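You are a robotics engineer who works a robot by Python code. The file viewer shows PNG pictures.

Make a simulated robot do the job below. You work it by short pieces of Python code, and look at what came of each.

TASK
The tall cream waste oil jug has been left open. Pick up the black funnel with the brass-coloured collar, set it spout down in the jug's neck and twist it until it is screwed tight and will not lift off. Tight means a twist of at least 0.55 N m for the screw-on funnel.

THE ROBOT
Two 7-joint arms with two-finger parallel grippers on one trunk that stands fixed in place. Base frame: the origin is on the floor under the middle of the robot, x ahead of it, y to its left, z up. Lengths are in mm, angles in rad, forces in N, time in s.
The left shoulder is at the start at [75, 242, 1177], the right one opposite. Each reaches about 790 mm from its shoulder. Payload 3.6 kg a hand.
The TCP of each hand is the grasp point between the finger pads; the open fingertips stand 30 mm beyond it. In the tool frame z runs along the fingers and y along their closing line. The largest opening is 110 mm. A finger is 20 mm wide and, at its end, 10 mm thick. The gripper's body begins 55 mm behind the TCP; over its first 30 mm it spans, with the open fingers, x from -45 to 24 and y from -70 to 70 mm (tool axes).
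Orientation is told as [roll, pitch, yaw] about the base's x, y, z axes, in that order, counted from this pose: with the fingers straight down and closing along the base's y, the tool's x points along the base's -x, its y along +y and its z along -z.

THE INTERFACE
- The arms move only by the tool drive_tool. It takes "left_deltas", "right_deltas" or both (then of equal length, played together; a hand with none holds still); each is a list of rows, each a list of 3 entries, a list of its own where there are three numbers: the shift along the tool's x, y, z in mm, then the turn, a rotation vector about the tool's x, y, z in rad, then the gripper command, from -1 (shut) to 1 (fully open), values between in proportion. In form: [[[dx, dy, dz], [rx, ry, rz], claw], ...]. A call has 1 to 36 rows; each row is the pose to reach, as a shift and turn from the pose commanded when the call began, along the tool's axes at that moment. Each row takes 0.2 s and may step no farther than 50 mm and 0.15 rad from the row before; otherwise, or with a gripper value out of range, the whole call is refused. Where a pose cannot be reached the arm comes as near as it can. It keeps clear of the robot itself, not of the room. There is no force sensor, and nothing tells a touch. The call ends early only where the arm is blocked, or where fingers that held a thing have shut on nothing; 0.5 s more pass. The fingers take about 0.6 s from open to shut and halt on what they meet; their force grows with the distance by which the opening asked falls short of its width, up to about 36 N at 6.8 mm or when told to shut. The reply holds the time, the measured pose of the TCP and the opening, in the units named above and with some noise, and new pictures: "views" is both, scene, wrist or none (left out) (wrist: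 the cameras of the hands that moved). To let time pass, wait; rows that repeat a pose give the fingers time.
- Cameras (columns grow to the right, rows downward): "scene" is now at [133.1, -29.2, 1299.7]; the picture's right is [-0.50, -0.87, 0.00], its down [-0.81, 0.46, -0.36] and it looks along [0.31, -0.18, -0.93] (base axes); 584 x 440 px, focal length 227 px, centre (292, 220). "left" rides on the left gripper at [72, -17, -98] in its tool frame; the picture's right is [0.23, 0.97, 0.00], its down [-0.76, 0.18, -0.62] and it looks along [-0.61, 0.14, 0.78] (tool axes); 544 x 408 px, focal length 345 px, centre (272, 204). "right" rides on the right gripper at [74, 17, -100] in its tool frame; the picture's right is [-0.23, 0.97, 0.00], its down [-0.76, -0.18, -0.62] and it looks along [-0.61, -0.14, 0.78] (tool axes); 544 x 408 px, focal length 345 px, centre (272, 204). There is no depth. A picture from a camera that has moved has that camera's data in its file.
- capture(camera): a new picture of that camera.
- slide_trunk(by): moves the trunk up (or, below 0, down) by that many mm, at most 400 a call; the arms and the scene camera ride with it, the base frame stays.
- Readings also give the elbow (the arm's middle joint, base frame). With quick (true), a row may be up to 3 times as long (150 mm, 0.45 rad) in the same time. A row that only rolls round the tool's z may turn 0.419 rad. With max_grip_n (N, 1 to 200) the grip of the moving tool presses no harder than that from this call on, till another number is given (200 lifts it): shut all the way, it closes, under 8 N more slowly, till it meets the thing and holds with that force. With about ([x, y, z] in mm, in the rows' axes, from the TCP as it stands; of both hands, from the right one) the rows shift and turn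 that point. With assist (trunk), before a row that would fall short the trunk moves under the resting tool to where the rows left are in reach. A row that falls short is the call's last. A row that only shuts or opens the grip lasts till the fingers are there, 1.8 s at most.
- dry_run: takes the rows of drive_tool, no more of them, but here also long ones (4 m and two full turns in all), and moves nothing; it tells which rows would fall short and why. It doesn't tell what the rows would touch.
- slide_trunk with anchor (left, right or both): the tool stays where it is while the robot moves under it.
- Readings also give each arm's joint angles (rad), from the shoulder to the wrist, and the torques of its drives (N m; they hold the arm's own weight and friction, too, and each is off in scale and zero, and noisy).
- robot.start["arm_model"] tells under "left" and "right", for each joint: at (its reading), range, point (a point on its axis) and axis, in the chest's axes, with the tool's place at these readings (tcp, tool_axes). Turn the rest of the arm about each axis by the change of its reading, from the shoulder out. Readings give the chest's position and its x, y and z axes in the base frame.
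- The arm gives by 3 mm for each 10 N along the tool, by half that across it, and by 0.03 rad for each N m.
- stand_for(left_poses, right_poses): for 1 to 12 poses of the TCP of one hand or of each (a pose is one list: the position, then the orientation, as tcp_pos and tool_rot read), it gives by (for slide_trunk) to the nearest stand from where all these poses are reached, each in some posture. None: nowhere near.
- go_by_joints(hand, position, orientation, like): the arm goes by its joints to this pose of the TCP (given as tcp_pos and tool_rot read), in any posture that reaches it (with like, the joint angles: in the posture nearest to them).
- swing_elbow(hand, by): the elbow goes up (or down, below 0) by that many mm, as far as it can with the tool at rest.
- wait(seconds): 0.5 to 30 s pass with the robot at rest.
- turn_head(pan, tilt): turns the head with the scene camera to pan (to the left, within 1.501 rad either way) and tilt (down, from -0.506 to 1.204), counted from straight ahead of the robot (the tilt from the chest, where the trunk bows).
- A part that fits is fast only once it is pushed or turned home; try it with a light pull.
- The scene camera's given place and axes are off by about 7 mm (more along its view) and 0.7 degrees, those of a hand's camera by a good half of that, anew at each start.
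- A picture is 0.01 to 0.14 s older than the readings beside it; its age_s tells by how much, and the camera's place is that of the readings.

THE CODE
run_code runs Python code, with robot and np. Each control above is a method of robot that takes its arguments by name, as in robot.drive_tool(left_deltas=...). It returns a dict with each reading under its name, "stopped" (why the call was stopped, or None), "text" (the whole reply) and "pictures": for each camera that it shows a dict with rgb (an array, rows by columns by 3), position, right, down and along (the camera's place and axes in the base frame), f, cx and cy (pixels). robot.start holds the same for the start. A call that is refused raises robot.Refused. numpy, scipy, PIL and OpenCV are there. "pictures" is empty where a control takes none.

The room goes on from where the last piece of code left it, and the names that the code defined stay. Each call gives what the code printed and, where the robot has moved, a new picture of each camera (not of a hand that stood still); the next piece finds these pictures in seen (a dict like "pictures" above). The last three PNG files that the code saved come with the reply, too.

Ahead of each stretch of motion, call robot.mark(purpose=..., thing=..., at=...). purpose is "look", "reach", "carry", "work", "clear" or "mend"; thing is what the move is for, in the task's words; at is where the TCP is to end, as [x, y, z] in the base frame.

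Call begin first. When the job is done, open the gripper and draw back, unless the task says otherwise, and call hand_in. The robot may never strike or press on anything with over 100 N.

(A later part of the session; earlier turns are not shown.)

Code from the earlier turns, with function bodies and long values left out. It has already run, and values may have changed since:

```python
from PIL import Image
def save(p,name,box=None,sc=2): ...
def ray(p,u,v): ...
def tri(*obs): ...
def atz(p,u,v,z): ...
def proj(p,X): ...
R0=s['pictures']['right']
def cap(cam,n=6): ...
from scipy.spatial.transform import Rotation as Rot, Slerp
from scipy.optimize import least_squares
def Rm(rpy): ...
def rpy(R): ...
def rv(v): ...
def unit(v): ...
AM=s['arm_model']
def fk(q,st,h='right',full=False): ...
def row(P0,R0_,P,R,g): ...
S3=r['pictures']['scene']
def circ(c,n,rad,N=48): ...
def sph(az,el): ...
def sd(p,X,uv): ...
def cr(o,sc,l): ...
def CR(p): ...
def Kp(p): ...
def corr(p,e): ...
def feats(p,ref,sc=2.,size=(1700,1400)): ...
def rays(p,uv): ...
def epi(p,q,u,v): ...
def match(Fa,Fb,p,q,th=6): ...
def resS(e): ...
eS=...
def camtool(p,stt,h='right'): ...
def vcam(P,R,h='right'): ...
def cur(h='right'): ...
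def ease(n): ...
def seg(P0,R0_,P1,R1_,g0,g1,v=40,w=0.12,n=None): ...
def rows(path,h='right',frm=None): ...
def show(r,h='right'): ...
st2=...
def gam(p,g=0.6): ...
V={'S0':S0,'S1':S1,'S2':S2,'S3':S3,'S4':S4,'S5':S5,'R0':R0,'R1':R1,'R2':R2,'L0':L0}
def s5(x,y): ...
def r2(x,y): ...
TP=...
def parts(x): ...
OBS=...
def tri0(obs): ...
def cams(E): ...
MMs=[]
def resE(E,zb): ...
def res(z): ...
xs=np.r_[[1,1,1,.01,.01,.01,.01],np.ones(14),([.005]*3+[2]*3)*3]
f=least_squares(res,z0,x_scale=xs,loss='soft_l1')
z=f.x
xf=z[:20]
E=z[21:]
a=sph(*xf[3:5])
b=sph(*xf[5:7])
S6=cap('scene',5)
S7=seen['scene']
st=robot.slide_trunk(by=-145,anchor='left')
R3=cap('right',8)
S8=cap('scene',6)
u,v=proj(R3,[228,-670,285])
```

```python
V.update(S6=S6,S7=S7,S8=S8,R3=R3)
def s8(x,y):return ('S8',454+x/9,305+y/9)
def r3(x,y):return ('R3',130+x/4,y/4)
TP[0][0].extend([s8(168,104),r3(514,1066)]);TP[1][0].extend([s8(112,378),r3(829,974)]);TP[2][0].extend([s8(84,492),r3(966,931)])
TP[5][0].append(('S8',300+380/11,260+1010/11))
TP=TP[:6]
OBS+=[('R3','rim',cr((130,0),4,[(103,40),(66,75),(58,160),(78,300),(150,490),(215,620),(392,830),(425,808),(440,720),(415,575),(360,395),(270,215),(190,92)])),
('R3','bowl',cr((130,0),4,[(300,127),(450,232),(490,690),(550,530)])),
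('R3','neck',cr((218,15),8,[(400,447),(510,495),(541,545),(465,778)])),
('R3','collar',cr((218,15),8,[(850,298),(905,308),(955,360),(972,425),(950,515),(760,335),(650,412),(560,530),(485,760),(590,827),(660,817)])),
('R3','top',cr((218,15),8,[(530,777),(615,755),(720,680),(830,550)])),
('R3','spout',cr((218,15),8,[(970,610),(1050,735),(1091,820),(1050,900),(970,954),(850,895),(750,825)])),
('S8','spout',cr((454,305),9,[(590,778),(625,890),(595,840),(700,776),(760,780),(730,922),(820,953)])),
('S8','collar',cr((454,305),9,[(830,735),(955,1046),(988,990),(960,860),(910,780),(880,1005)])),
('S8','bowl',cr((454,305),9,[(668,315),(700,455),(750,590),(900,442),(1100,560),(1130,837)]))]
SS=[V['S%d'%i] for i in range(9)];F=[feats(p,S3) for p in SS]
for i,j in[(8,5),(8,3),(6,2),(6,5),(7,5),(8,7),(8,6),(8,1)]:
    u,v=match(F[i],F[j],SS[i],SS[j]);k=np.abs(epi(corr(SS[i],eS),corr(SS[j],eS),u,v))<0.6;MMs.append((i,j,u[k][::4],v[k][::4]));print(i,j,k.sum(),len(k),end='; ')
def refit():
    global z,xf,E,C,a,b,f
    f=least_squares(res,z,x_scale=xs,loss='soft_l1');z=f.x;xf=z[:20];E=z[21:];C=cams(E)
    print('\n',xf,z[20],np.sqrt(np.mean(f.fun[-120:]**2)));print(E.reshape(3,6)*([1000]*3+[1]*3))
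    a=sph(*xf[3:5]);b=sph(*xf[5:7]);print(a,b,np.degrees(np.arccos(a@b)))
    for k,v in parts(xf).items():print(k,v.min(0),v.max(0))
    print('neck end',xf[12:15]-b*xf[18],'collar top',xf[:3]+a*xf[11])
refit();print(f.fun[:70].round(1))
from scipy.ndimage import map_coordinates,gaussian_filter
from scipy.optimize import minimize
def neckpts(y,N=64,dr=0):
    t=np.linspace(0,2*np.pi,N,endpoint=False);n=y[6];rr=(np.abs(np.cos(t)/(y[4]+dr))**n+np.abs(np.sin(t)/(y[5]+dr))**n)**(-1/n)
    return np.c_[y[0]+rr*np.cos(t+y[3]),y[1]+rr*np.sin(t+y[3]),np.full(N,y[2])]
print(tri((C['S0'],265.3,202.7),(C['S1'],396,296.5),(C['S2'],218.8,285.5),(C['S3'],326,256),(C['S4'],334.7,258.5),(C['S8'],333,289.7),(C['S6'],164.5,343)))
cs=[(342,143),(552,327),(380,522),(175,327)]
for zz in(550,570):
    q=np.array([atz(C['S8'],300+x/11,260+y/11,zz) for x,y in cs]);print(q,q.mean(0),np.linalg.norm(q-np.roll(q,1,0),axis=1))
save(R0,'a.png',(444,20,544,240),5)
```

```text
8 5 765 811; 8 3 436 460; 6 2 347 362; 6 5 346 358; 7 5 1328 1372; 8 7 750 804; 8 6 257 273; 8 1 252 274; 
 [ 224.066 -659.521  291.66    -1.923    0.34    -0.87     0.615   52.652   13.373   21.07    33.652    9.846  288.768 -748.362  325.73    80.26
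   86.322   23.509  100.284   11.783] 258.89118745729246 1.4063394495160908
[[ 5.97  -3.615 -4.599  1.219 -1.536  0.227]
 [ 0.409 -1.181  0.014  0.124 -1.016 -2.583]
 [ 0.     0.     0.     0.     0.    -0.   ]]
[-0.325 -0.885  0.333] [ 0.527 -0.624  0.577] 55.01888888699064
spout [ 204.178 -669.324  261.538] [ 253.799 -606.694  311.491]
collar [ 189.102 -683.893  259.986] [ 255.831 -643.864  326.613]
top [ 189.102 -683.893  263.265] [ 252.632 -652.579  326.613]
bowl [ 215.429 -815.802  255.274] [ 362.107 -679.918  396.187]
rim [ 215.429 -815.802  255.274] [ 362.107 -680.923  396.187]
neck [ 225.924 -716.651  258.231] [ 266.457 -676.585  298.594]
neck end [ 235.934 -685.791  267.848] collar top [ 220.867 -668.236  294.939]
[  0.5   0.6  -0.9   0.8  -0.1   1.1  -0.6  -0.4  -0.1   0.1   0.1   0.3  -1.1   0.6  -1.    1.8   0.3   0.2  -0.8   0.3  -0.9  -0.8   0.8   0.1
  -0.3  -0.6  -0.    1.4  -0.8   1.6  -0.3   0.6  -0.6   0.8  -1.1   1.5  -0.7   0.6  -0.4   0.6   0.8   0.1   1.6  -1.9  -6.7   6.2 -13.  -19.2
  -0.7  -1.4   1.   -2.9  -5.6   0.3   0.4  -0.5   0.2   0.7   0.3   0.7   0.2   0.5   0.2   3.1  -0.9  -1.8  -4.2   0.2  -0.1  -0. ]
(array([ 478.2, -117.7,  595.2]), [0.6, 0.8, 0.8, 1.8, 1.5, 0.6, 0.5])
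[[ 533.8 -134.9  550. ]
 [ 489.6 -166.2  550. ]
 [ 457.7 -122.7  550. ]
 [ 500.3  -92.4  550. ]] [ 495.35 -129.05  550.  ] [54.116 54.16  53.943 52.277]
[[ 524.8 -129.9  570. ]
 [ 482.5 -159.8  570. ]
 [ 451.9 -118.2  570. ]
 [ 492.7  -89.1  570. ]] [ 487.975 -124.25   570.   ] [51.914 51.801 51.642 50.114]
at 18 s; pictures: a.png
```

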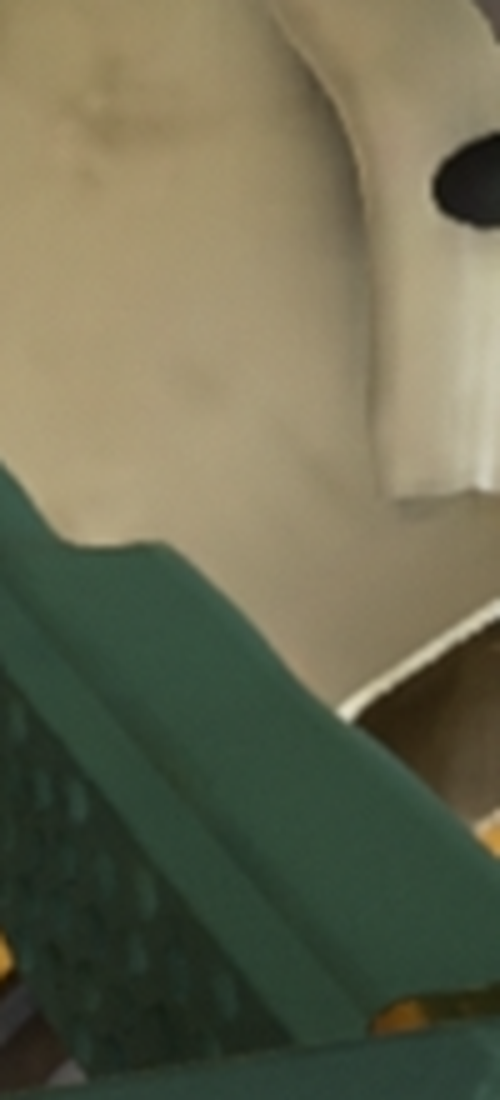

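```python
TP=[TP[0],TP[1],TP[2],TP[5]]
refit();print(f.fun[:62].round(1))
print(tri((C['S0'],265.3,202.7),(C['S1'],396,296.5),(C['S2'],218.8,285.5),(C['S3'],326,256),(C['S4'],334.7,258.5),(C['S8'],333,289.7),(C['S6'],164.5,343)))
from PIL import ImageDraw
def overlay(p,name,box,sc,sets,g=.8):
    im=Image.fromarray(gam(p,g)).crop(box);im=im.resize((im.width*sc,im.height*sc),Image.LANCZOS);d=ImageDraw.Draw(im)
    for X,col in sets:
        for u,v in (proj(p,np.atleast_2d(X))-box[:2])*sc:d.ellipse([u-2,v-2,u+2,v+2],fill=col)
    im.save(name)
def ridge(k):
    g=V[k]['rgb'].astype(float).mean(2);return gaussian_filter(g,.6)-gaussian_filter(g,2.0)
RG={k:ridge(k) for k in ['S0','S1','S2','S3','S5','S6','S7','S8']}
def cost(y):
    X=neckpts(y);return -sum(map_coordinates(RG[k],(proj(C[k],X)-.5).T[::-1],order=3).mean() for k in RG)
q=np.array([atz(C['S8'],300+x/11,260+y/11,590) for x,y in cs]).mean(0)
y0=np.r_[q,0.62,27,27,5]
o=minimize(cost,y0,method='Nelder-Mead',options=dict(initial_simplex=np.vstack([y0,y0+np.diag([1,1,3,.03,1,1,.5])]),maxfev=700));yn=o.x;print(yn,o.fun)
sets=[]
for zz,col in((570,'blue'),(585,'lime'),(600,'red')):
    y=yn.copy();y[:3]=atz(C['S8'],*proj(C['S8'],yn[:3]),zz);sets.append((neckpts(y,100),col))
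overlay(C['R0'],'a.png',(464,90,544,220),8,sets)
overlay(C['S8'],'b.png',(300,260,370,330),12,[(neckpts(yn),'red')])
```

```text
[ 223.747 -659.599  291.646   -1.923    0.339   -0.869    0.616   52.636   13.434   21.082   33.692    9.835  288.533 -748.493  325.843   80.456
   86.38    23.457  100.428   11.704] 261.01112154081574 1.4134596856748398
[[ 6.042 -3.229 -3.879  1.421 -1.414  0.37 ]
 [ 0.127 -1.25  -0.423  0.216 -1.253 -3.103]
 [ 0.     0.     0.     0.     0.     0.   ]]
[-0.325 -0.885  0.333] [ 0.527 -0.623  0.578] 55.04437168150546
spout [ 203.847 -669.408  261.475] [ 253.534 -606.757  311.49 ]
collar [ 188.748 -683.98   259.934] [ 255.551 -643.924  326.634]
top [ 188.748 -683.98   263.209] [ 252.354 -652.63   326.634]
bowl [ 215.153 -816.01   255.362] [ 361.913 -679.996  396.324]
rim [ 215.153 -816.01   255.362] [ 361.913 -680.977  396.324]
neck [ 225.667 -716.665  258.29 ] [ 266.062 -676.729  298.515]
neck end [ 235.61  -685.878  267.84 ] collar top [ 220.551 -668.305  294.921]
[ 0.5  0.6 -0.8  0.7 -0.2  1.  -0.6 -0.5 -0.2  0.   0.   0.3 -1.   0.5 -0.9  1.7 -0.8  0.2 -0.9  0.4 -0.9 -0.8  0.7  0.1 -0.4 -0.5 -0.1  1.5 -0.8
  0.4 -0.4  0.6 -0.5  0.8 -1.1  1.4 -0.6  0.5 -0.3  0.5  0.8  0.   0.3  0.2  0.4 -0.5  0.2  0.7  0.3  0.7  0.3  0.5  0.3  2.8 -0.4 -1.7 -4.1  0.2
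 -0.1 -0.1  0.1 -0.3]
(array([ 478.2, -118.1,  594.7]), [0.7, 0.9, 0.8, 1.8, 1.5, 0.5, 0.4])
[ 479.834 -117.712  594.756    0.624   27.318   26.798    5.574] -382.0728303063298
at 18 s; pictures: a.png, b.png
```

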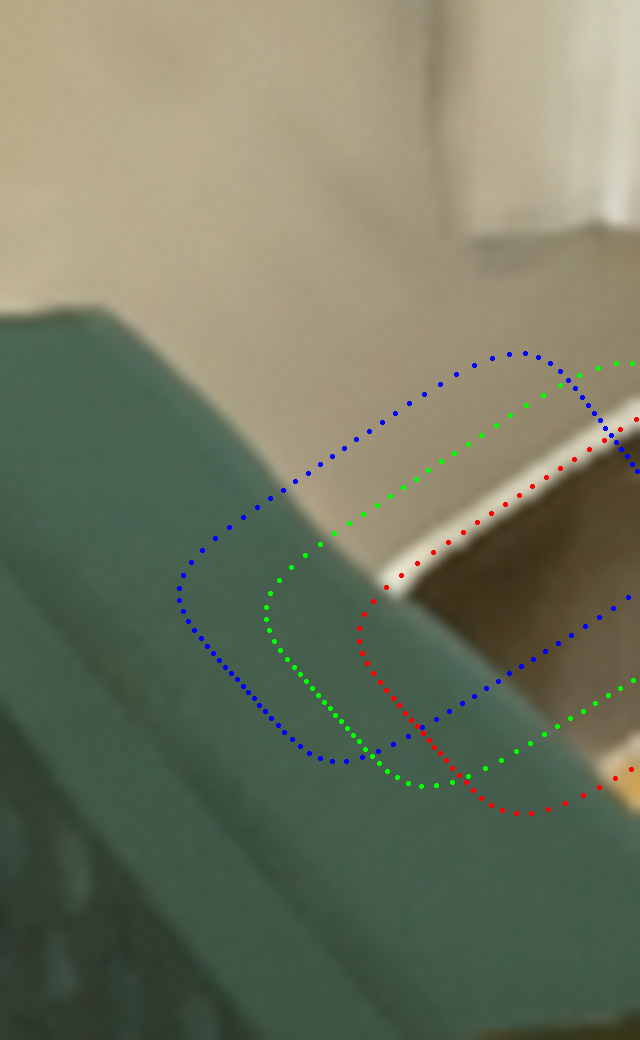

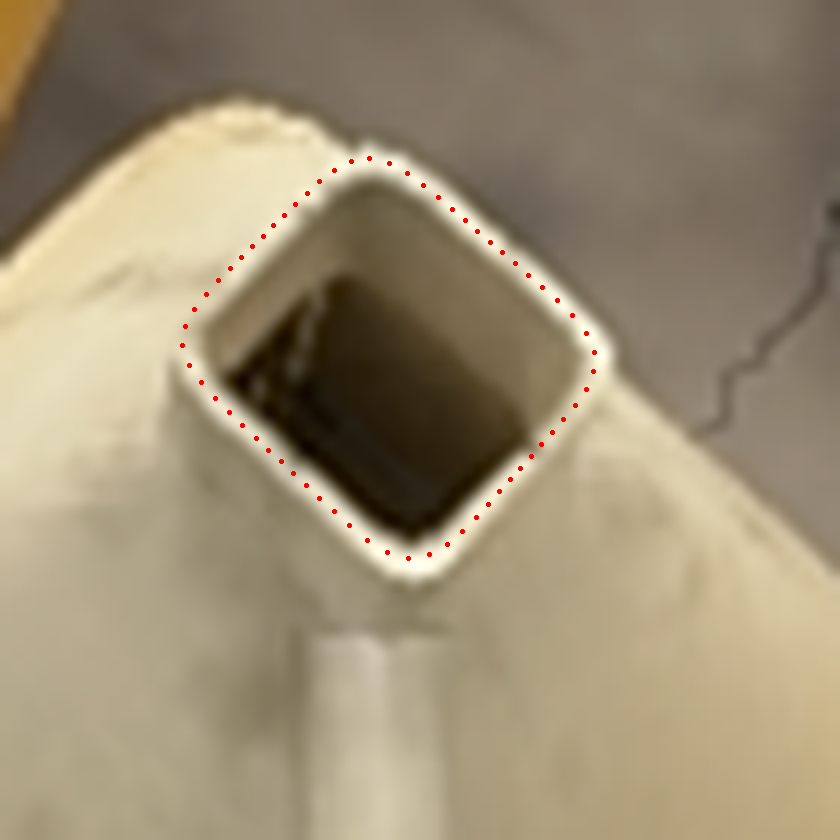

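```python
NK=np.array([479,-117.3,597.])
def lathe(c,n,prof,N=72,ds=3):
    o=[]
    for (h0,r0),(h1,r1) in zip(prof[:-1],prof[1:]):
        for t in np.linspace(0,1,int(np.hypot(h1-h0,r1-r0)/ds)+2):o.append(circ(c+n*(h0+(h1-h0)*t),n,r0+(r1-r0)*t,N))
    return np.vstack(o)
def clouds(x):
    a=sph(*x[3:5]);b=sph(*x[5:7])
    return lathe(x[12:15],b,[(0,x[16]),(-x[15],x[17]),(-x[18],x[19])]),lathe(x[:3],a,[(-x[7],0),(-x[7],x[8]),(0,x[9]),(0,x[10]),(x[11],x[10]),(x[11],0)])
BOWL,BRASS=clouds(xf)
def boxes(w):
    h=w/2
    return dict(fp=([-10,h,5],[10,h+11,30]),fm=([-10,-h-11,5],[10,-h,30]),fp2=([-10,h,-55],[10,h+19,5]),fm2=([-10,-h-19,-55],[10,-h,5]),body=([-45,-70,-85],[24,70,-55]),back=([-45,-70,-135],[40,70,-85]),cam=([52,-8,-130],[100,42,-82]))
def clear(P,R,w,X):
    Y=(X-P)@R;o={}
    for k,(lo,hi) in boxes(w).items():
        d=np.maximum(np.array(lo)-Y,Y-np.array(hi));o[k]=round(float((np.linalg.norm(np.maximum(d,0),axis=1)+np.minimum(d.max(1),0)).min()),1)
    return o
import itertools
def lowest(P,R,w):return min((np.array(list(itertools.product(*zip(lo,hi))))@R.T+P)[:,2].min() for lo,hi in boxes(w).values())
def grasp(phi,beta,sft,d):
    u=unit(np.array([0,0,1.])-a*a[2]);R=np.stack([a,np.cross(-u,a),-u],1)@rv([phi,0,0])@rv([0,beta,0])
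    return xf[:3]+a*(xf[11]/2+sft)-R[:,2]*d,R
for phi in (0,-0.15,-0.3,0.15,0.3):
  for beta in (0,-0.25):
    for sft in (0,):
        P,R=grasp(phi,beta,sft,14);print(phi,beta,sft,P.round(),rpy(R).round(2),clear(P,R,82,BOWL),round(lowest(P,R,82),1))
```

```text
0 0 0 [ 224. -660.  306.] [-0.    0.34  1.22] {'fp': 53.6, 'fm': -5.2, 'fp2': 61.2, 'fm2': -6.5, 'body': 0.0, 'back': 8.4, 'cam': 35.6} 274.9
0 -0.25 0 [ 223. -663.  307.] [-0.    0.09  1.22] {'fp': 53.7, 'fm': -5.2, 'fp2': 60.0, 'fm2': -9.1, 'body': -8.5, 'back': -1.1, 'cam': 26.2} 276.5
-0.15 0 0 [ 226. -660.  306.] [0.15 0.34 1.22] {'fp': 56.6, 'fm': -5.3, 'fp2': 62.1, 'fm2': -8.1, 'body': -6.9, 'back': -0.6, 'cam': 22.8} 267.7
-0.15 -0.25 0 [ 224. -664.  307.] [0.14 0.09 1.18] {'fp': 56.7, 'fm': -5.3, 'fp2': 61.2, 'fm2': -9.2, 'body': -14.8, 'back': -8.0, 'cam': 15.4} 269.3
-0.3 0 0 [ 228. -661.  306.] [0.3  0.34 1.22] {'fp': 59.2, 'fm': -5.4, 'fp2': 62.4, 'fm2': -9.4, 'body': -11.7, 'back': -8.3, 'cam': 9.8} 261.1
-0.3 -0.25 0 [ 226. -664.  307.] [0.28 0.1  1.15] {'fp': 59.4, 'fm': -5.4, 'fp2': 61.6, 'fm2': -5.5, 'body': -14.8, 'back': -13.6, 'cam': 4.1} 262.5
0.15 0 0 [ 222. -659.  306.] [-0.15  0.34  1.22] {'fp': 50.2, 'fm': -5.3, 'fp2': 59.5, 'fm2': -3.7, 'body': 8.6, 'back': 19.9, 'cam': 48.2} 267.7
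0.15 -0.25 0 [ 221. -662.  307.] [-0.14  0.09  1.26] {'fp': 50.3, 'fm': -5.3, 'fp2': 58.1, 'fm2': -6.3, 'body': -1.2, 'back': 7.3, 'cam': 36.7} 269.3
0.3 0 0 [ 220. -658.  306.] [-0.3   0.34  1.22] {'fp': 46.6, 'fm': -5.2, 'fp2': 57.2, 'fm2': -1.0, 'body': 20.1, 'back': 33.8, 'cam': 60.3} 261.1
0.3 -0.25 0 [ 219. -662.  307.] [-0.28  0.1   1.29] {'fp': 46.7, 'fm': -5.2, 'fp2': 55.6, 'fm2': -2.9, 'body': 6.6, 'back': 17.8, 'cam': 46.5} 262.5
at 18 s; pictures: none, as the robot has not moved
```

```python
out=[]
for phi in (0.1,0.2,0.3,0.38):
  for beta in (-0.3,-0.15,0,0.15):
    for sft in (-3,-5,-7):
      for d in (18,22):
        P,R=grasp(phi,beta,sft,d);c=clear(P,R,77,BOWL);out.append((min(c.values()),phi,beta,sft,d,c['fm'],c['fm2'],c['body'],round(float(lowest(P,R,77)),1)))
for sft in(-3,-5,-7):
    for o in sorted([o for o in out if o[3]==sft and o[-1]>264],reverse=True)[:8]:print(o)
```

```text
(-1.4, 0.38, -0.15, -3, 22, -1.4, 5.5, 24.7, 265.7)
(-1.4, 0.38, -0.3, -3, 22, -1.4, 2.6, 15.4, 266.9)
(-1.6, 0.38, 0, -3, 22, -1.6, 8.2, 33.7, 264.6)
(-2.4, 0.3, -0.3, -3, 22, -2.4, 1.0, 8.9, 270.3)
(-2.5, 0.3, 0.15, -3, 22, -2.5, 7.8, 35.8, 267.1)
(-2.5, 0.3, 0, -3, 22, -2.5, 4.9, 27.0, 268.0)
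(-2.6, 0.3, -0.15, -3, 22, -2.6, 2.3, 18.0, 269.0)
(-2.6, 0.3, -0.3, -3, 18, -2.6, -0.7, 7.4, 266.5)
(0.3, 0.38, -0.3, -5, 22, 0.3, 4.3, 16.3, 266.2)
(-0.6, 0.38, -0.15, -5, 22, -0.6, 7.1, 25.7, 265.0)
(-1.0, 0.3, -0.3, -5, 22, -1.0, 1.3, 10.0, 269.6)
(-1.0, 0.3, -0.3, -5, 18, -1.0, 1.2, 7.8, 265.8)
(-1.1, 0.3, -0.15, -5, 22, -1.1, 3.9, 19.2, 268.4)
(-1.3, 0.3, 0.15, -5, 22, -1.3, 9.5, 37.1, 266.5)
(-1.7, 0.3, 0, -5, 22, -1.7, 6.6, 28.3, 267.3)
(-1.9, 0.3, -0.15, -5, 18, -1.9, 2.3, 16.8, 264.6)
(1.6, 0.38, -0.3, -7, 22, 1.6, 5.5, 17.4, 265.6)
(1.3, 0.38, -0.15, -7, 22, 1.3, 8.3, 26.7, 264.3)
(0.5, 0.3, -0.3, -7, 22, 0.5, 3.1, 10.6, 269.0)
(0.5, 0.3, -0.3, -7, 18, 0.5, 1.8, 8.7, 265.1)
(-0.0, 0.3, 0, -7, 22, -0.0, 8.2, 29.4, 266.6)
(-0.1, 0.3, -0.15, -7, 22, -0.1, 5.7, 20.1, 267.7)
(-0.7, 0.3, 0.15, -7, 22, -0.7, 10.9, 38.5, 265.8)
(-0.7, 0.2, -0.3, -7, 22, -0.7, 0.0, 3.6, 273.4)
at 18 s; pictures: none, as the robot has not moved
```

```python
G=lambda w:w/55-1
Pg,Rg=grasp(0.05,0,-18,13);print(Pg,rpy(Rg),clear(Pg,Rg,64,BOWL),clear(Pg,Rg,64,BRASS),lowest(Pg,Rg,64))
Pp=Pg-Rg[:,2]*62
def bez(P0,Pm,P1,R0_,R1_,g0,g1,n,rfrac=1.0):
    k=Rot.from_matrix(R0_.T@R1_).as_rotvec();o=[]
    for t in ease(n):
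        tr=min(1,t/rfrac);o.append(((1-t)**2*np.array(P0)+2*t*(1-t)*np.array(Pm)+t*t*np.array(P1),R0_@rv(k*tr),g0+(g1-g0)*tr))
    return o
P0,R0_=cur();path=bez(P0,Pg-Rg[:,2]*140,Pp,R0_,Rg,1,G(64),9,0.85)
for P,R,g in path:print(P.round(),min(clear(P,R,(g+1)*55,BOWL).values()),min(clear(P,R,110,BOWL).values()))
d=robot.dry_run(right_deltas=rows(path+[(Pg,Rg,G(64))]));print(d['text'])
```

```text
[ 228.879 -643.737  299.533] [-0.05   0.339  1.219] {'fp': 47.4, 'fm': 6.4, 'fp2': 55.2, 'fm2': 9.6, 'body': 13.4, 'back': 17.2, 'cam': 39.4} {'fp': 3.1, 'fm': 3.1, 'fp2': 3.1, 'fm2': 3.1, 'body': 34.3, 'back': 64.3, 'cam': 67.9} 265.9242239718617
[ 249. -661.  503.] 77.8 78.0
[ 247. -649.  487.] 63.3 63.3
[ 244. -637.  467.] 48.2 47.9
[ 241. -626.  445.] 35.3 32.0
[ 239. -619.  422.] 33.0 22.8
[ 237. -617.  401.] 35.8 23.7
[ 235. -618.  382.] 35.7 24.4
[ 234. -620.  368.] 31.0 20.7
[ 233. -623.  358.] 26.7 17.1
every row is in reach
at 18 s; pictures: scene
```

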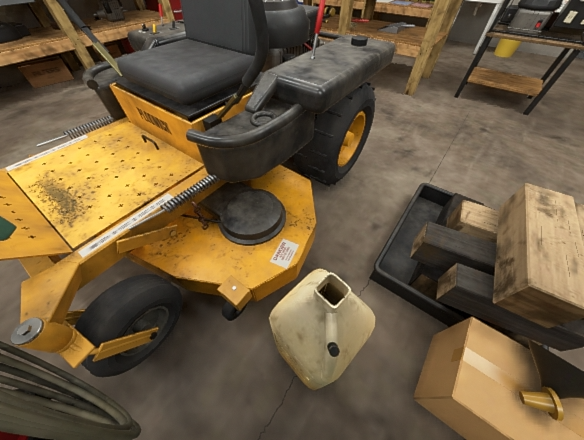

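```python
robot.mark(purpose='reach',thing='black funnel with the brass-coloured collar',at=Pg.round().tolist())
st=robot.drive_tool(right_deltas=rows(path));show(st);print(Pp,rpy(Rg))
R4=cap('right',8);V['R4']=R4;C=cams(E);Pt=parts(xf)
overlay(C['R4'],'a.png',(100,0,440,260),4,[(Pt['spout'],'red'),(Pt['collar'],'blue'),(Pt['neck'],'lime'),(Pt['rim'],'lime')])
save(gam(R4,.6),'b.png',(100,0,440,260),4)
```

```text
None 20.1 {'tcp_pos': [230.3, -623.7, 358.0], 'tool_rot': [-0.045, 0.34, 1.22], 'width': 64.9, 'joint angles': [0.244, 1.417, -1.093, 1.485, 0.684, -0.552, -0.159], 'joint torques': [0.8, 13.92, 1.43, -0.73, -0.14, -0.31, 0.08], 'elbow': [188.1, -544.8, 819.4]} [178.2, -0.3, 905.1]
[ 233.076 -623.313  357.922] [-0.05   0.339  1.219]
at 20 s; pictures: scene, right, a.png, b.png
```

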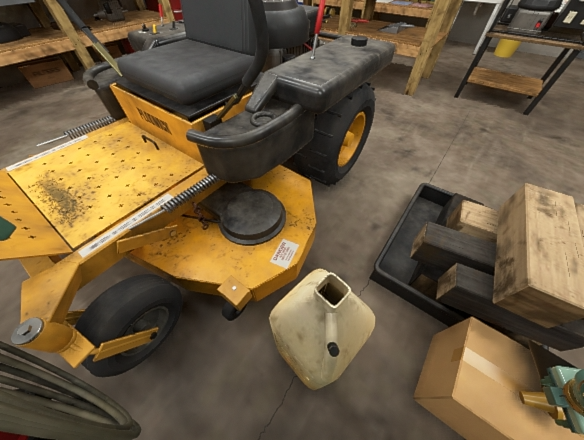

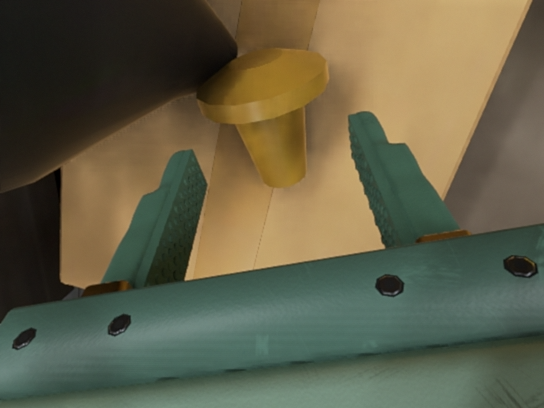

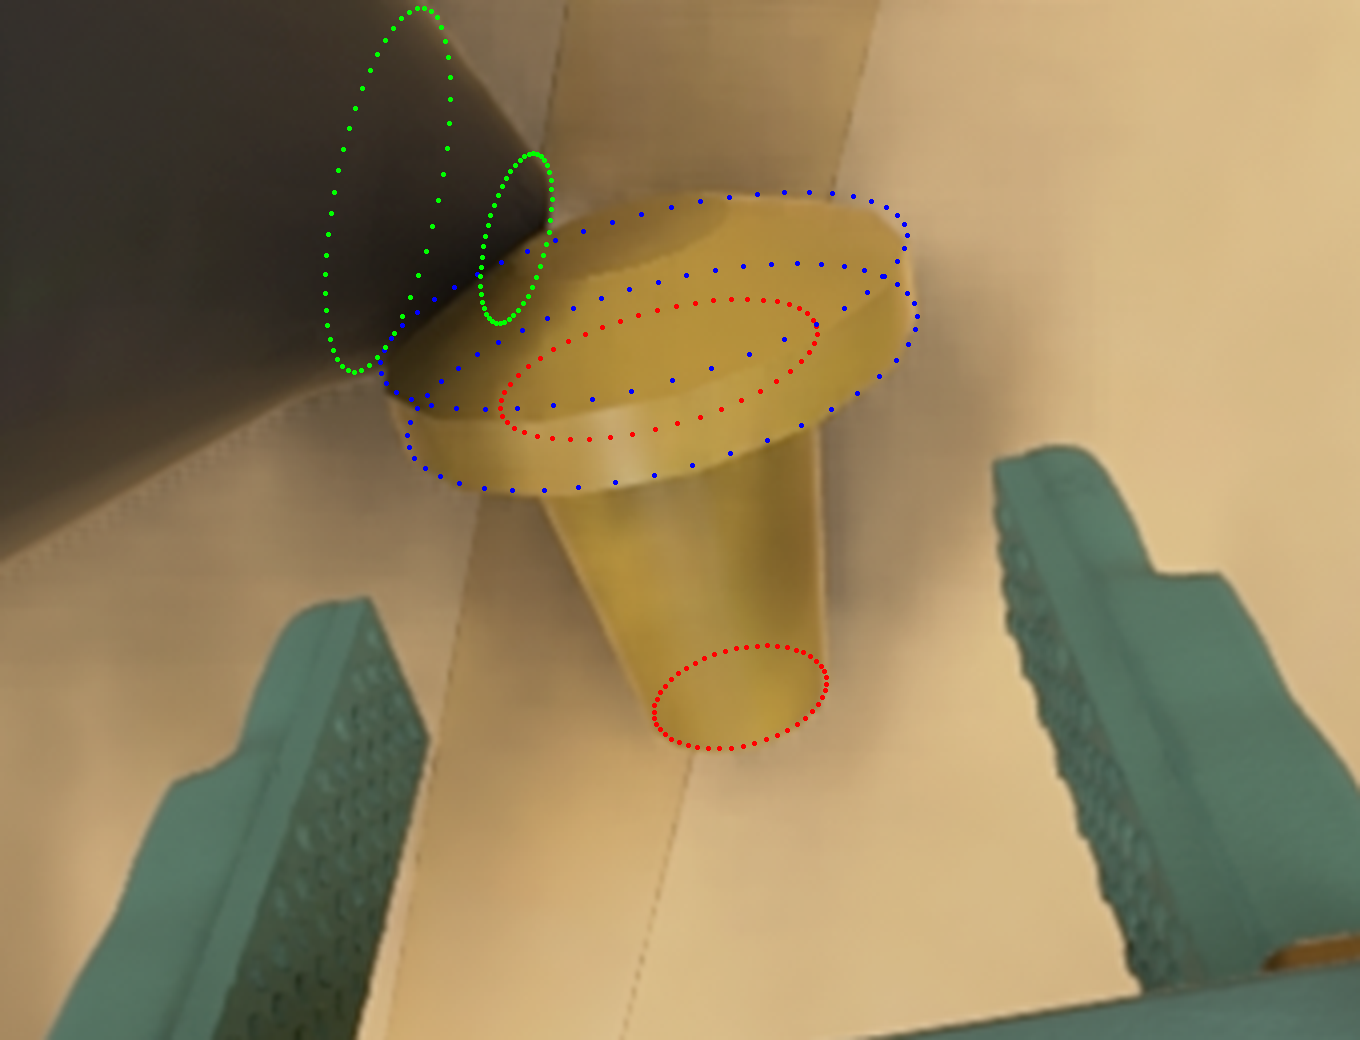

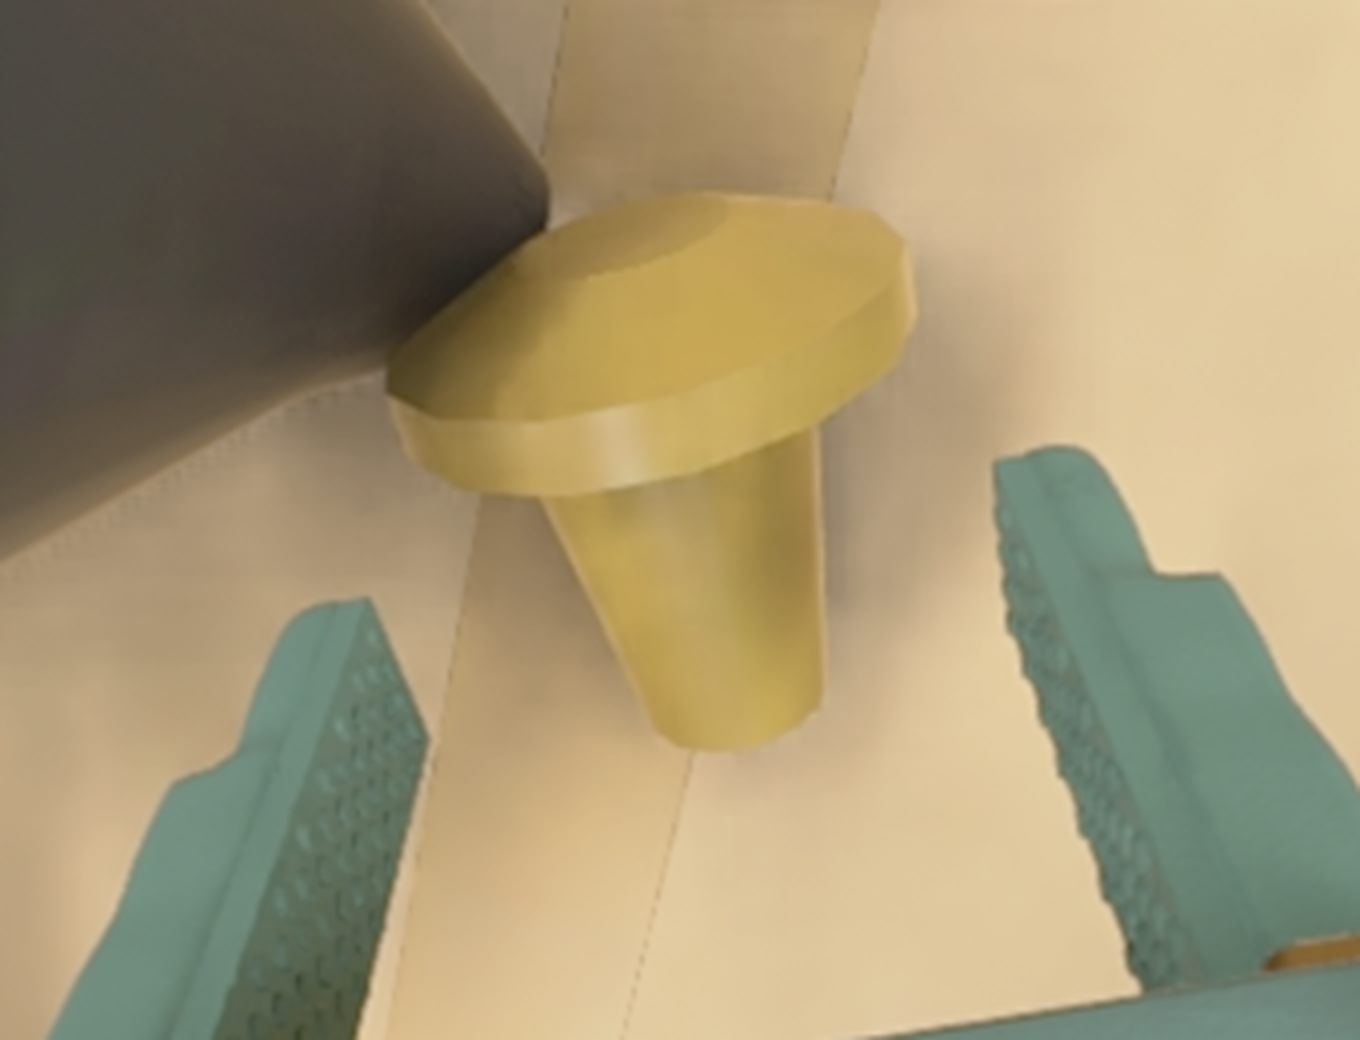

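```python
Pg,Rg=grasp(0.05,0,-17.5,13)
path=seg(*cur(),Pg,Rg,G(64),G(64),n=4)+[(Pg,Rg,-1)]
st=robot.drive_tool(right_deltas=rows(path));show(st);print(Pg,rpy(Rg));stg=st
R5=cap('right',6);V['R5']=R5;C=cams(E)
overlay(C['R5'],'a.png',(100,0,440,280),4,[(Pt['spout'],'red'),(Pt['collar'],'blue'),(Pt['neck'],'lime'),(Pt['rim'],'lime')],.6)
```

```text
None 22.1 {'tcp_pos': [230.9, -643.1, 300.0], 'tool_rot': [-0.051, 0.337, 1.217], 'width': 39.4, 'joint angles': [0.351, 1.199, -1.143, 1.126, 0.815, -0.424, -0.463], 'joint torques': [1.39, 14.67, 0.83, -1.85, 0.01, -0.25, 0.03], 'elbow': [184.5, -524.5, 758.0]} [178.3, -0.4, 905.0]
[ 228.717 -644.179  299.7  ] [-0.05   0.339  1.219]
at 22 s; pictures: scene, right, a.png
```

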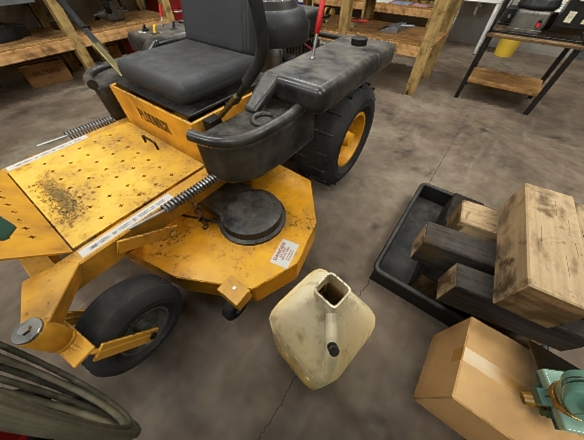

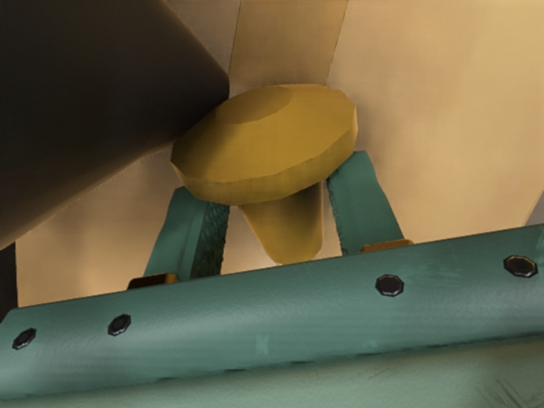

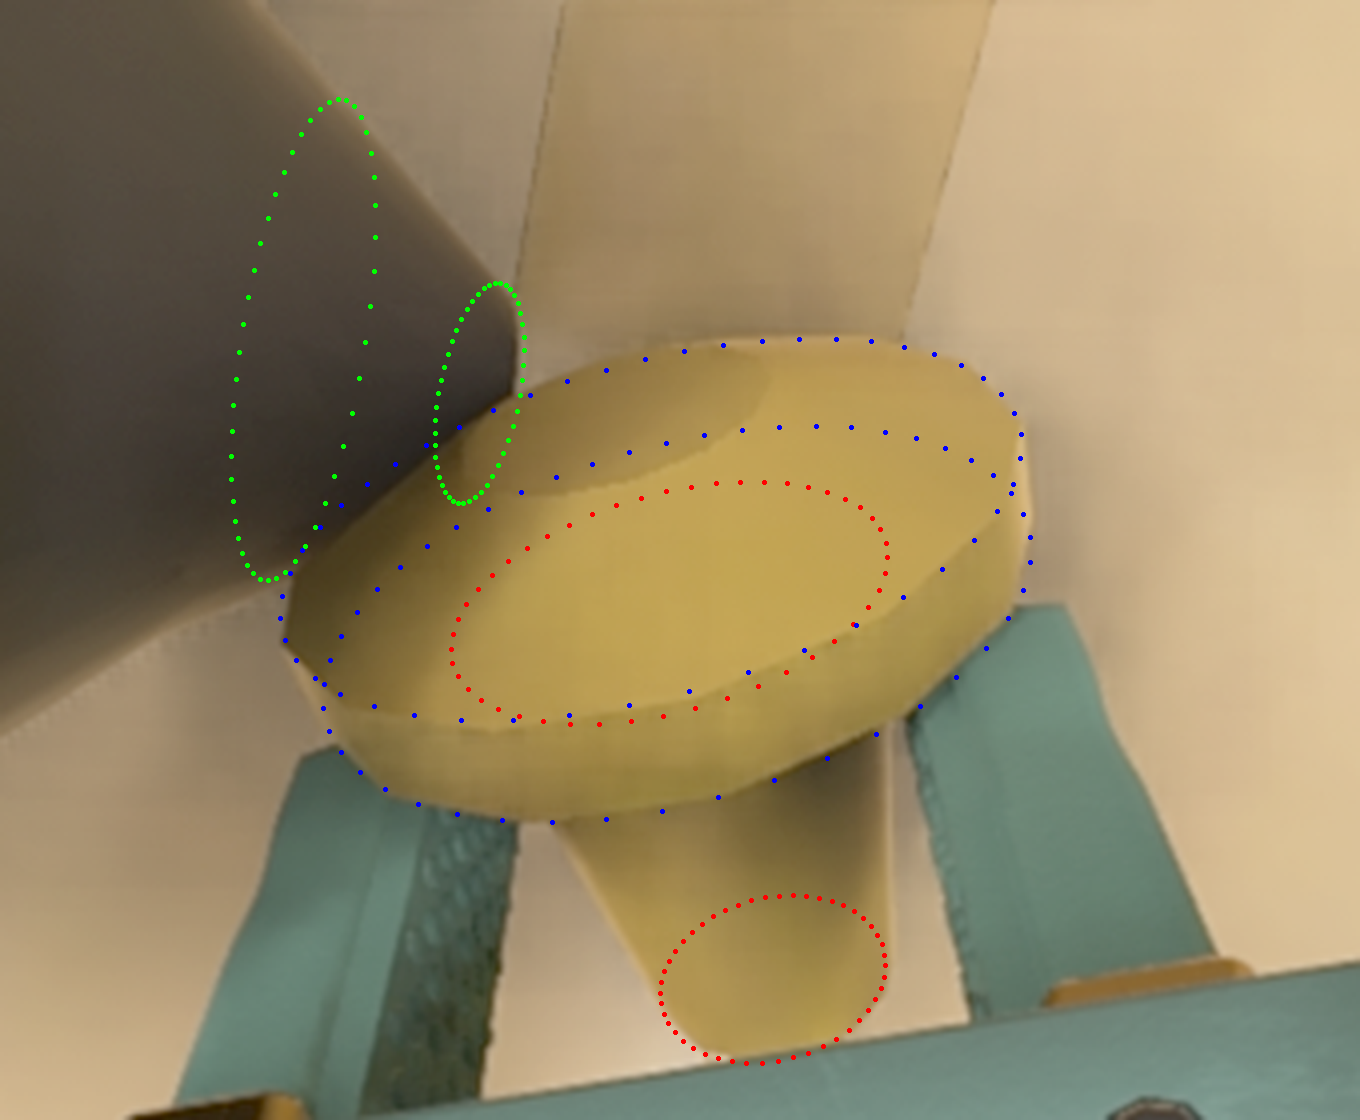

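```python
P0,R0_=cur();P1=P0+np.array([0,14,33])
robot.mark(purpose='carry',thing='black funnel with the brass-coloured collar',at=P1.round().tolist())
st=robot.drive_tool(right_deltas=rows(seg(P0,R0_,P1,R0_,-1,-1,n=4)));show(st)
R6=cap('right',6);V['R6']=R6;C=cams(E)
save(gam(R6,.6),'a.png',None,2)
```

```text
None 23.2 {'tcp_pos': [230.2, -630.7, 333.3], 'tool_rot': [-0.051, 0.339, 1.217], 'width': 39.4, 'joint angles': [0.264, 1.325, -1.086, 1.347, 0.71, -0.506, -0.262], 'joint torques': [1.59, 13.46, 1.03, -1.41, -0.02, -0.23, 0.0], 'elbow': [180.2, -535.4, 792.6]} [178.3, -0.4, 905.0]
at 23 s; pictures: scene, right, a.png
```

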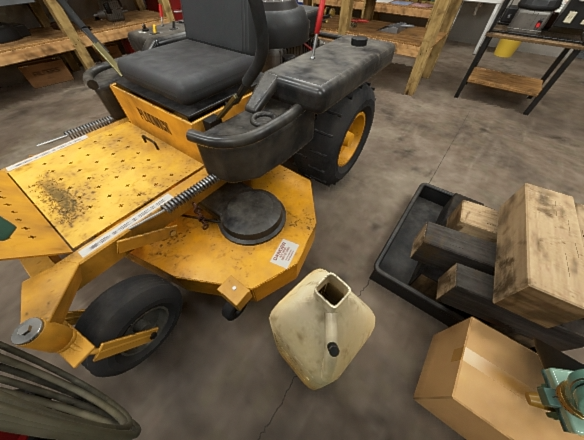

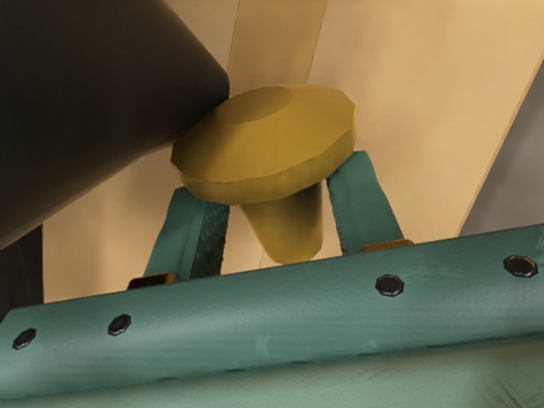

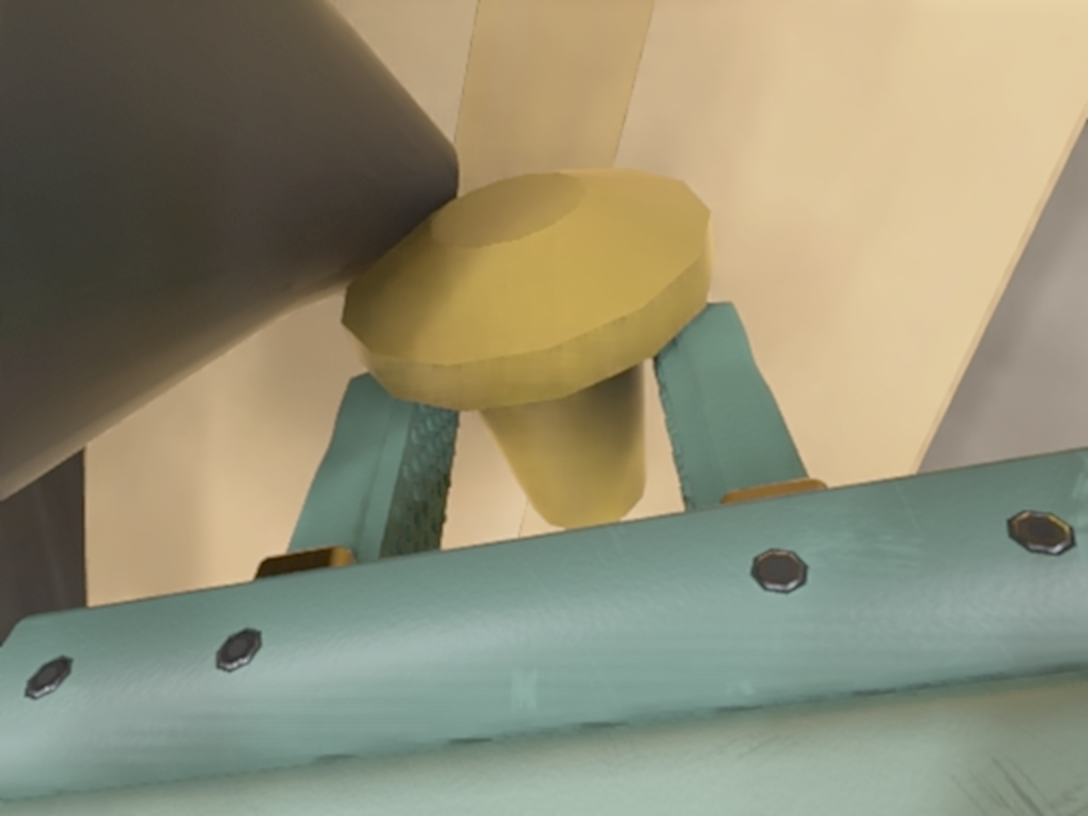

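```python
Pq=np.array(stg['right_tcp_pos']);Rq=Rm(stg['right_tool_rot'])
u=unit(-Rq[:,2]+a*(a@Rq[:,2]));RF=np.stack([np.cross(u,a),u,a],1);OF=xf[:3].copy()
BW=(BOWL-OF)@RF;BR=lathe(np.zeros(3),np.array([0,0,1.]),[(-52.6,0),(-52.6,13.4),(0,21.1),(0,33.7),(9.3,33.7),(17,13),(17,0)])
PrF=RF.T@(Pq-OF);RrF=RF.T@Rq
print(PrF,RrF,'mouth',RF.T@(xf[12:15]-OF),'b',RF.T@b,'neck end',RF.T@(xf[12:15]-b*xf[18]-OF),BW.min(0),BW.max(0),np.hypot(*BW[:,:2].T).max())
def boxesH(w,h):
    B=boxes(w)
    if h=='left':B['cam']=([50,-42,-128],[98,8,-80])
    return B
def clearH(P,R,w,X,h):
    Y=(X-P)@R;o={}
    for k,(lo,hi) in boxesH(w,h).items():
        d=np.maximum(np.array(lo)-Y,Y-np.array(hi));o[k]=round(float((np.linalg.norm(np.maximum(d,0),axis=1)+np.minimum(d.max(1),0)).min()),1)
    return o
def handpts(P,R,w,h,ds=6):
    o=[]
    for lo,hi in boxesH(w,h).values():
        o.append(np.array(list(itertools.product(*[np.linspace(l,m,int((m-l)/ds)+2) for l,m in zip(lo,hi)]))))
    return np.vstack(o)@R.T+P
HR=handpts(PrF,RrF,39.4,'right')
def lgrasp(psi,gm,sx=0,zlow=1.0):
    # camera side away from the bowl; hand leans toward its camera side by gm
    R=Rm([0,-gm,psi]);e=np.array([np.cos(psi),np.sin(psi),0])
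    tipc=e*sx+np.array([0,0,zlow+10*np.sin(abs(gm))])
    return tipc-30*R[:,2],R
for psi in (0,-0.1,-0.2,-0.3):
    for gm in (0.25,0.35,0.45):
        P,R=lgrasp(psi,gm,1);print(psi,gm,clearH(P,R,80,BW,'left'),'| right hand',min(clearH(P,R,80,HR,'left').items(),key=lambda t:t[1]),clearH(P,R,80,HR,'left')['body'])
```

```text
[  1.724  13.786 -14.147] [[-0.002 -1.     0.   ]
 [-0.002  0.    -1.   ]
 [ 1.    -0.002 -0.002]] mouth [91.937  7.275 69.018] b [0.729 0.374 0.573] neck end [ 18.692 -30.28   11.479] [ 10.691 -72.777  -1.77 ] [150.987  87.327 139.807] 155.66218702130686
0 0.25 {'fp': 32.0, 'fm': 8.3, 'fp2': 31.4, 'fm2': 13.3, 'body': 4.3, 'back': 16.7, 'cam': 101.0} | right hand ('fp', 10.6) 25.5
0 0.35 {'fp': 33.8, 'fm': 9.1, 'fp2': 33.8, 'fm2': 15.9, 'body': 14.0, 'back': 29.1, 'cam': 108.6} | right hand ('fp', 10.9) 25.5
0 0.45 {'fp': 35.1, 'fm': 9.6, 'fp2': 35.8, 'fm2': 18.4, 'body': 23.7, 'back': 41.4, 'cam': 115.3} | right hand ('fp', 11.2) 25.5
-0.1 0.25 {'fp': 28.3, 'fm': 11.9, 'fp2': 27.7, 'fm2': 16.6, 'body': 2.1, 'back': 12.9, 'cam': 100.0} | right hand ('fp', 11.6) 21.6
-0.1 0.35 {'fp': 30.3, 'fm': 12.6, 'fp2': 30.3, 'fm2': 19.1, 'body': 11.7, 'back': 25.4, 'cam': 107.9} | right hand ('fp', 13.4) 21.0
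-0.1 0.45 {'fp': 31.6, 'fm': 13.0, 'fp2': 32.4, 'fm2': 21.6, 'body': 21.4, 'back': 37.7, 'cam': 115.0} | right hand ('fp', 14.9) 21.0
-0.2 0.25 {'fp': 24.6, 'fm': 15.4, 'fp2': 23.9, 'fm2': 19.8, 'body': -1.0, 'back': 8.7, 'cam': 98.6} | right hand ('fp', 9.9) 18.0
-0.2 0.35 {'fp': 26.7, 'fm': 16.1, 'fp2': 26.7, 'fm2': 22.3, 'body': 7.7, 'back': 21.1, 'cam': 106.5} | right hand ('fp', 11.6) 16.1
-0.2 0.45 {'fp': 28.1, 'fm': 16.4, 'fp2': 28.9, 'fm2': 24.7, 'body': 17.4, 'back': 33.0, 'cam': 113.7} | right hand ('fp', 13.1) 15.6
-0.3 0.25 {'fp': 21.0, 'fm': 18.9, 'fp2': 20.1, 'fm2': 22.9, 'body': -5.7, 'back': 4.5, 'cam': 96.6} | right hand ('fp', 8.7) 15.4
-0.3 0.35 {'fp': 23.0, 'fm': 19.5, 'fp2': 23.0, 'fm2': 25.4, 'body': 2.0, 'back': 16.5, 'cam': 104.6} | right hand ('fp', 9.9) 12.7
-0.3 0.45 {'fp': 24.6, 'fm': 19.7, 'fp2': 25.2, 'fm2': 27.8, 'body': 11.4, 'back': 28.1, 'cam': 112.0} | right hand ('body', 9.6) 9.6
at 23 s; pictures: none, as the robot has not moved
```

```python
def ik(P,R,q0,stt,h,wq=0.3,ez=None):
    rg=np.array(AM[h]['range']);q0=np.array(q0,float)
    def r_(q):
        p,Rr,pts=fk(q,stt,h,True)
        return np.r_[(p-P),300*Rot.from_matrix(Rr.T@R).as_rotvec(),wq*(q-q0),[] if ez is None else [(pts[3][2]-ez)*0.05]]
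    o=least_squares(r_,np.clip(q0,rg[:,0]+.02,rg[:,1]-.02),bounds=(rg[:,0],rg[:,1]))
    return o.x,np.linalg.norm(o.fun[:6]),fk(o.x,stt,h,True)[2][3]
Rz=lambda t:rv([0,0,t])
PlF,RlF=lgrasp(-0.05,0.31,1)
print(clearH(PlF,RlF,80,BW,'left'))
def Lpose(al,h=0):return NK+[0,0,h]+Rz(al)@PlF,Rz(al)@RlF
def Rpose(al,h=0):return NK+[0,0,h]+Rz(al)@PrF,Rz(al)@RrF
for stt,ez in((st,900),(st,1000),(st2,950)):
    q=st['left_joint angles'];print('chest',stt['chest position'],ez)
    for al in (0,-45,-90,-120,-150,-180,-210,-240,-270,-300):
        q,e,el=ik(*Lpose(np.radians(al),10),q,stt,'left',ez=ez);print(al,q.round(2),round(e,1),el.round())
for stt,ez in((st,750),(st2,850)):
    q=st['right_joint angles'];print('right')
    for al in (100,130,160,180,200,220,240):
        q,e,el=ik(*Rpose(np.radians(al),27),q,stt,'right',ez=ez);print(al,q.round(2),round(e,1),el.round())
```

```text
{'fp': 31.3, 'fm': 10.6, 'fp2': 31.2, 'fm2': 16.5, 'body': 9.1, 'back': 22.4, 'cam': 105.4}
chest [178.3, -0.4, 905.0] 900
0 [ 2.12 -0.2  -1.84  1.78  1.77 -1.69  2.51] 0.0 [496. 152. 900.]
-45 [ 2.12 -0.04 -1.85  1.89  1.61 -1.38  1.59] 0.0 [506. 201. 900.]
-90 [ 2.12  0.04 -1.85  1.81  1.81 -1.16  0.49] 0.0 [508. 226. 900.]
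-120 [ 2.12  0.01 -1.85  1.67  2.08 -1.2  -0.23] 0.0 [508. 216. 900.]
-150 [ 2.13 -0.08 -1.86  1.49  2.33 -1.37 -0.83] 0.0 [504. 189. 900.]
-180 [ 2.13 -0.2  -1.87  1.33  2.48 -1.59 -1.31] 0.0 [496. 153. 900.]
-210 [ 2.13 -0.31 -1.89  1.22  2.53 -1.77 -1.72] 0.0 [485. 121. 900.]
-240 [ 2.13 -0.38 -1.89  1.21  2.48 -1.89 -2.1 ] 0.0 [475. 100. 900.]
-270 [ 2.13 -0.4  -1.87  1.29  2.34 -1.93 -2.47] 0.0 [472.  95. 900.]
-300 [ 2.13 -0.37 -1.85  1.45  2.17 -1.92 -2.86] 0.0 [477. 103. 900.]
chest [178.3, -0.4, 905.0] 1000
0 [ 2.51 -0.36 -2.09  1.78  1.87 -1.15  2.38] 0.0 [ 459.  108. 1000.]
-45 [ 2.49 -0.2  -2.12  1.89  1.66 -0.88  1.56] 0.0 [ 478.  155. 1000.]
-90 [ 2.49 -0.13 -2.18  1.81  2.01 -0.65  0.28] 0.0 [ 484.  176. 1000.]
-120 [ 2.49 -0.18 -2.23  1.67  2.51 -0.72 -0.65] 0.0 [ 480.  163. 1000.]
-150 [ 2.5  -0.28 -2.29  1.49  2.86 -0.94 -1.32] 0.0 [471. 133. 997.]
-180 [ 2.42 -0.34 -2.24  1.33  2.86 -1.25 -1.66] 0.1 [471. 114. 973.]
-210 [ 2.34 -0.4  -2.15  1.22  2.77 -1.51 -1.96] 0.3 [468.  97. 951.]
-240 [ 2.21 -0.4  -1.97  1.21  2.54 -1.79 -2.18] 0.6 [471.  95. 918.]
-270 [ 2.16 -0.4  -1.9   1.3   2.36 -1.89 -2.5 ] 0.8 [472.  94. 907.]
-300 [ 2.25 -0.4  -1.95  1.45  2.22 -1.74 -2.94] 0.5 [470.  94. 930.]
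chest [107.4, -1.0, 1050.7] 950
0 [ 1.59 -0.23 -2.04  1.33  1.43 -1.37  2.15] 0.0 [409. 145. 950.]
-45 [ 1.6  -0.08 -2.01  1.43  1.35 -1.08  1.23] 0.0 [420. 190. 950.]
-90 [ 1.6  -0.04 -1.98  1.3   1.72 -0.96  0.04] 0.0 [422. 200. 950.]
-120 [ 1.59 -0.12 -1.98  1.11  2.06 -1.08 -0.71] 0.0 [418. 178. 950.]
-150 [ 1.59 -0.26 -2.04  0.83  2.33 -1.31 -1.31] 0.0 [405. 135. 950.]
-180 [ 1.41 -0.4  -1.66  0.52  2.04 -1.73 -1.73] 1.9 [371.  92. 919.]
-210 [ 1.37 -0.4  -1.58  0.61  1.89 -1.88 -2.06] 17.6 [368.  92. 913.]
-240 [ 1.35 -0.4  -1.58  0.71  1.76 -1.97 -2.43] 22.8 [364.  92. 906.]
-270 [ 1.31 -0.4  -1.58  0.8   1.59 -2.   -2.84] 16.3 [359.  92. 897.]
-300 [ 1.35 -0.31 -1.72  1.14  1.57 -2.04 -3.  ] 39.3 [373. 117. 898.]
right
100 [ 1.57  0.44 -2.45  2.26  0.36 -2.86  0.13] 0.1 [ 437. -359.  734.]
130 [ 1.21  1.05 -1.89  2.25 -1.17 -1.08 -0.74] 0.0 [ 303. -499.  752.]
160 [ 0.88  1.13 -1.24  2.05 -2.7  -0.55  0.54] 0.0 [ 260. -513.  752.]
180 [ 1.34  1.07 -1.63  1.85 -2.86 -0.93  1.  ] 0.1 [ 323. -502.  775.]
200 [ 1.56  0.9  -1.79  1.61 -2.86 -1.35  1.29] 0.1 [ 378. -470.  782.]
220 [ 1.56  0.71 -1.71  1.36 -2.86 -1.83  1.61] 0.1 [ 415. -424.  765.]
240 [ 1.56  0.49 -1.64  1.11 -2.7  -2.38  1.97] 0.0 [ 445. -363.  750.]
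right
100 [ 1.25  0.22 -2.57  1.55  0.2  -2.35  0.22] 0.0 [ 362. -296.  846.]
130 [ 1.13  0.63 -2.21  1.51 -1.11 -1.39 -0.16] 0.0 [ 310. -407.  852.]
160 [ 1.05  0.7  -1.88  1.24 -2.17 -1.12  0.51] 0.0 [ 294. -422.  851.]
180 [ 1.14  0.55 -1.95  0.91 -2.37 -1.5   0.96] 0.0 [ 327. -383.  850.]
200 [ 1.12  0.19 -2.14  0.2  -2.03 -2.27  1.5 ] 5.3 [ 343. -278.  822.]
220 [ 1.2   0.13 -2.29  0.19 -1.94 -2.55  1.68] 41.7 [ 360. -261.  837.]
240 [ 1.28  0.06 -2.39  0.23 -1.84 -2.86  1.87] 73.5 [ 373. -240.  852.]
at 23 s; pictures: none, as the robot has not moved
```

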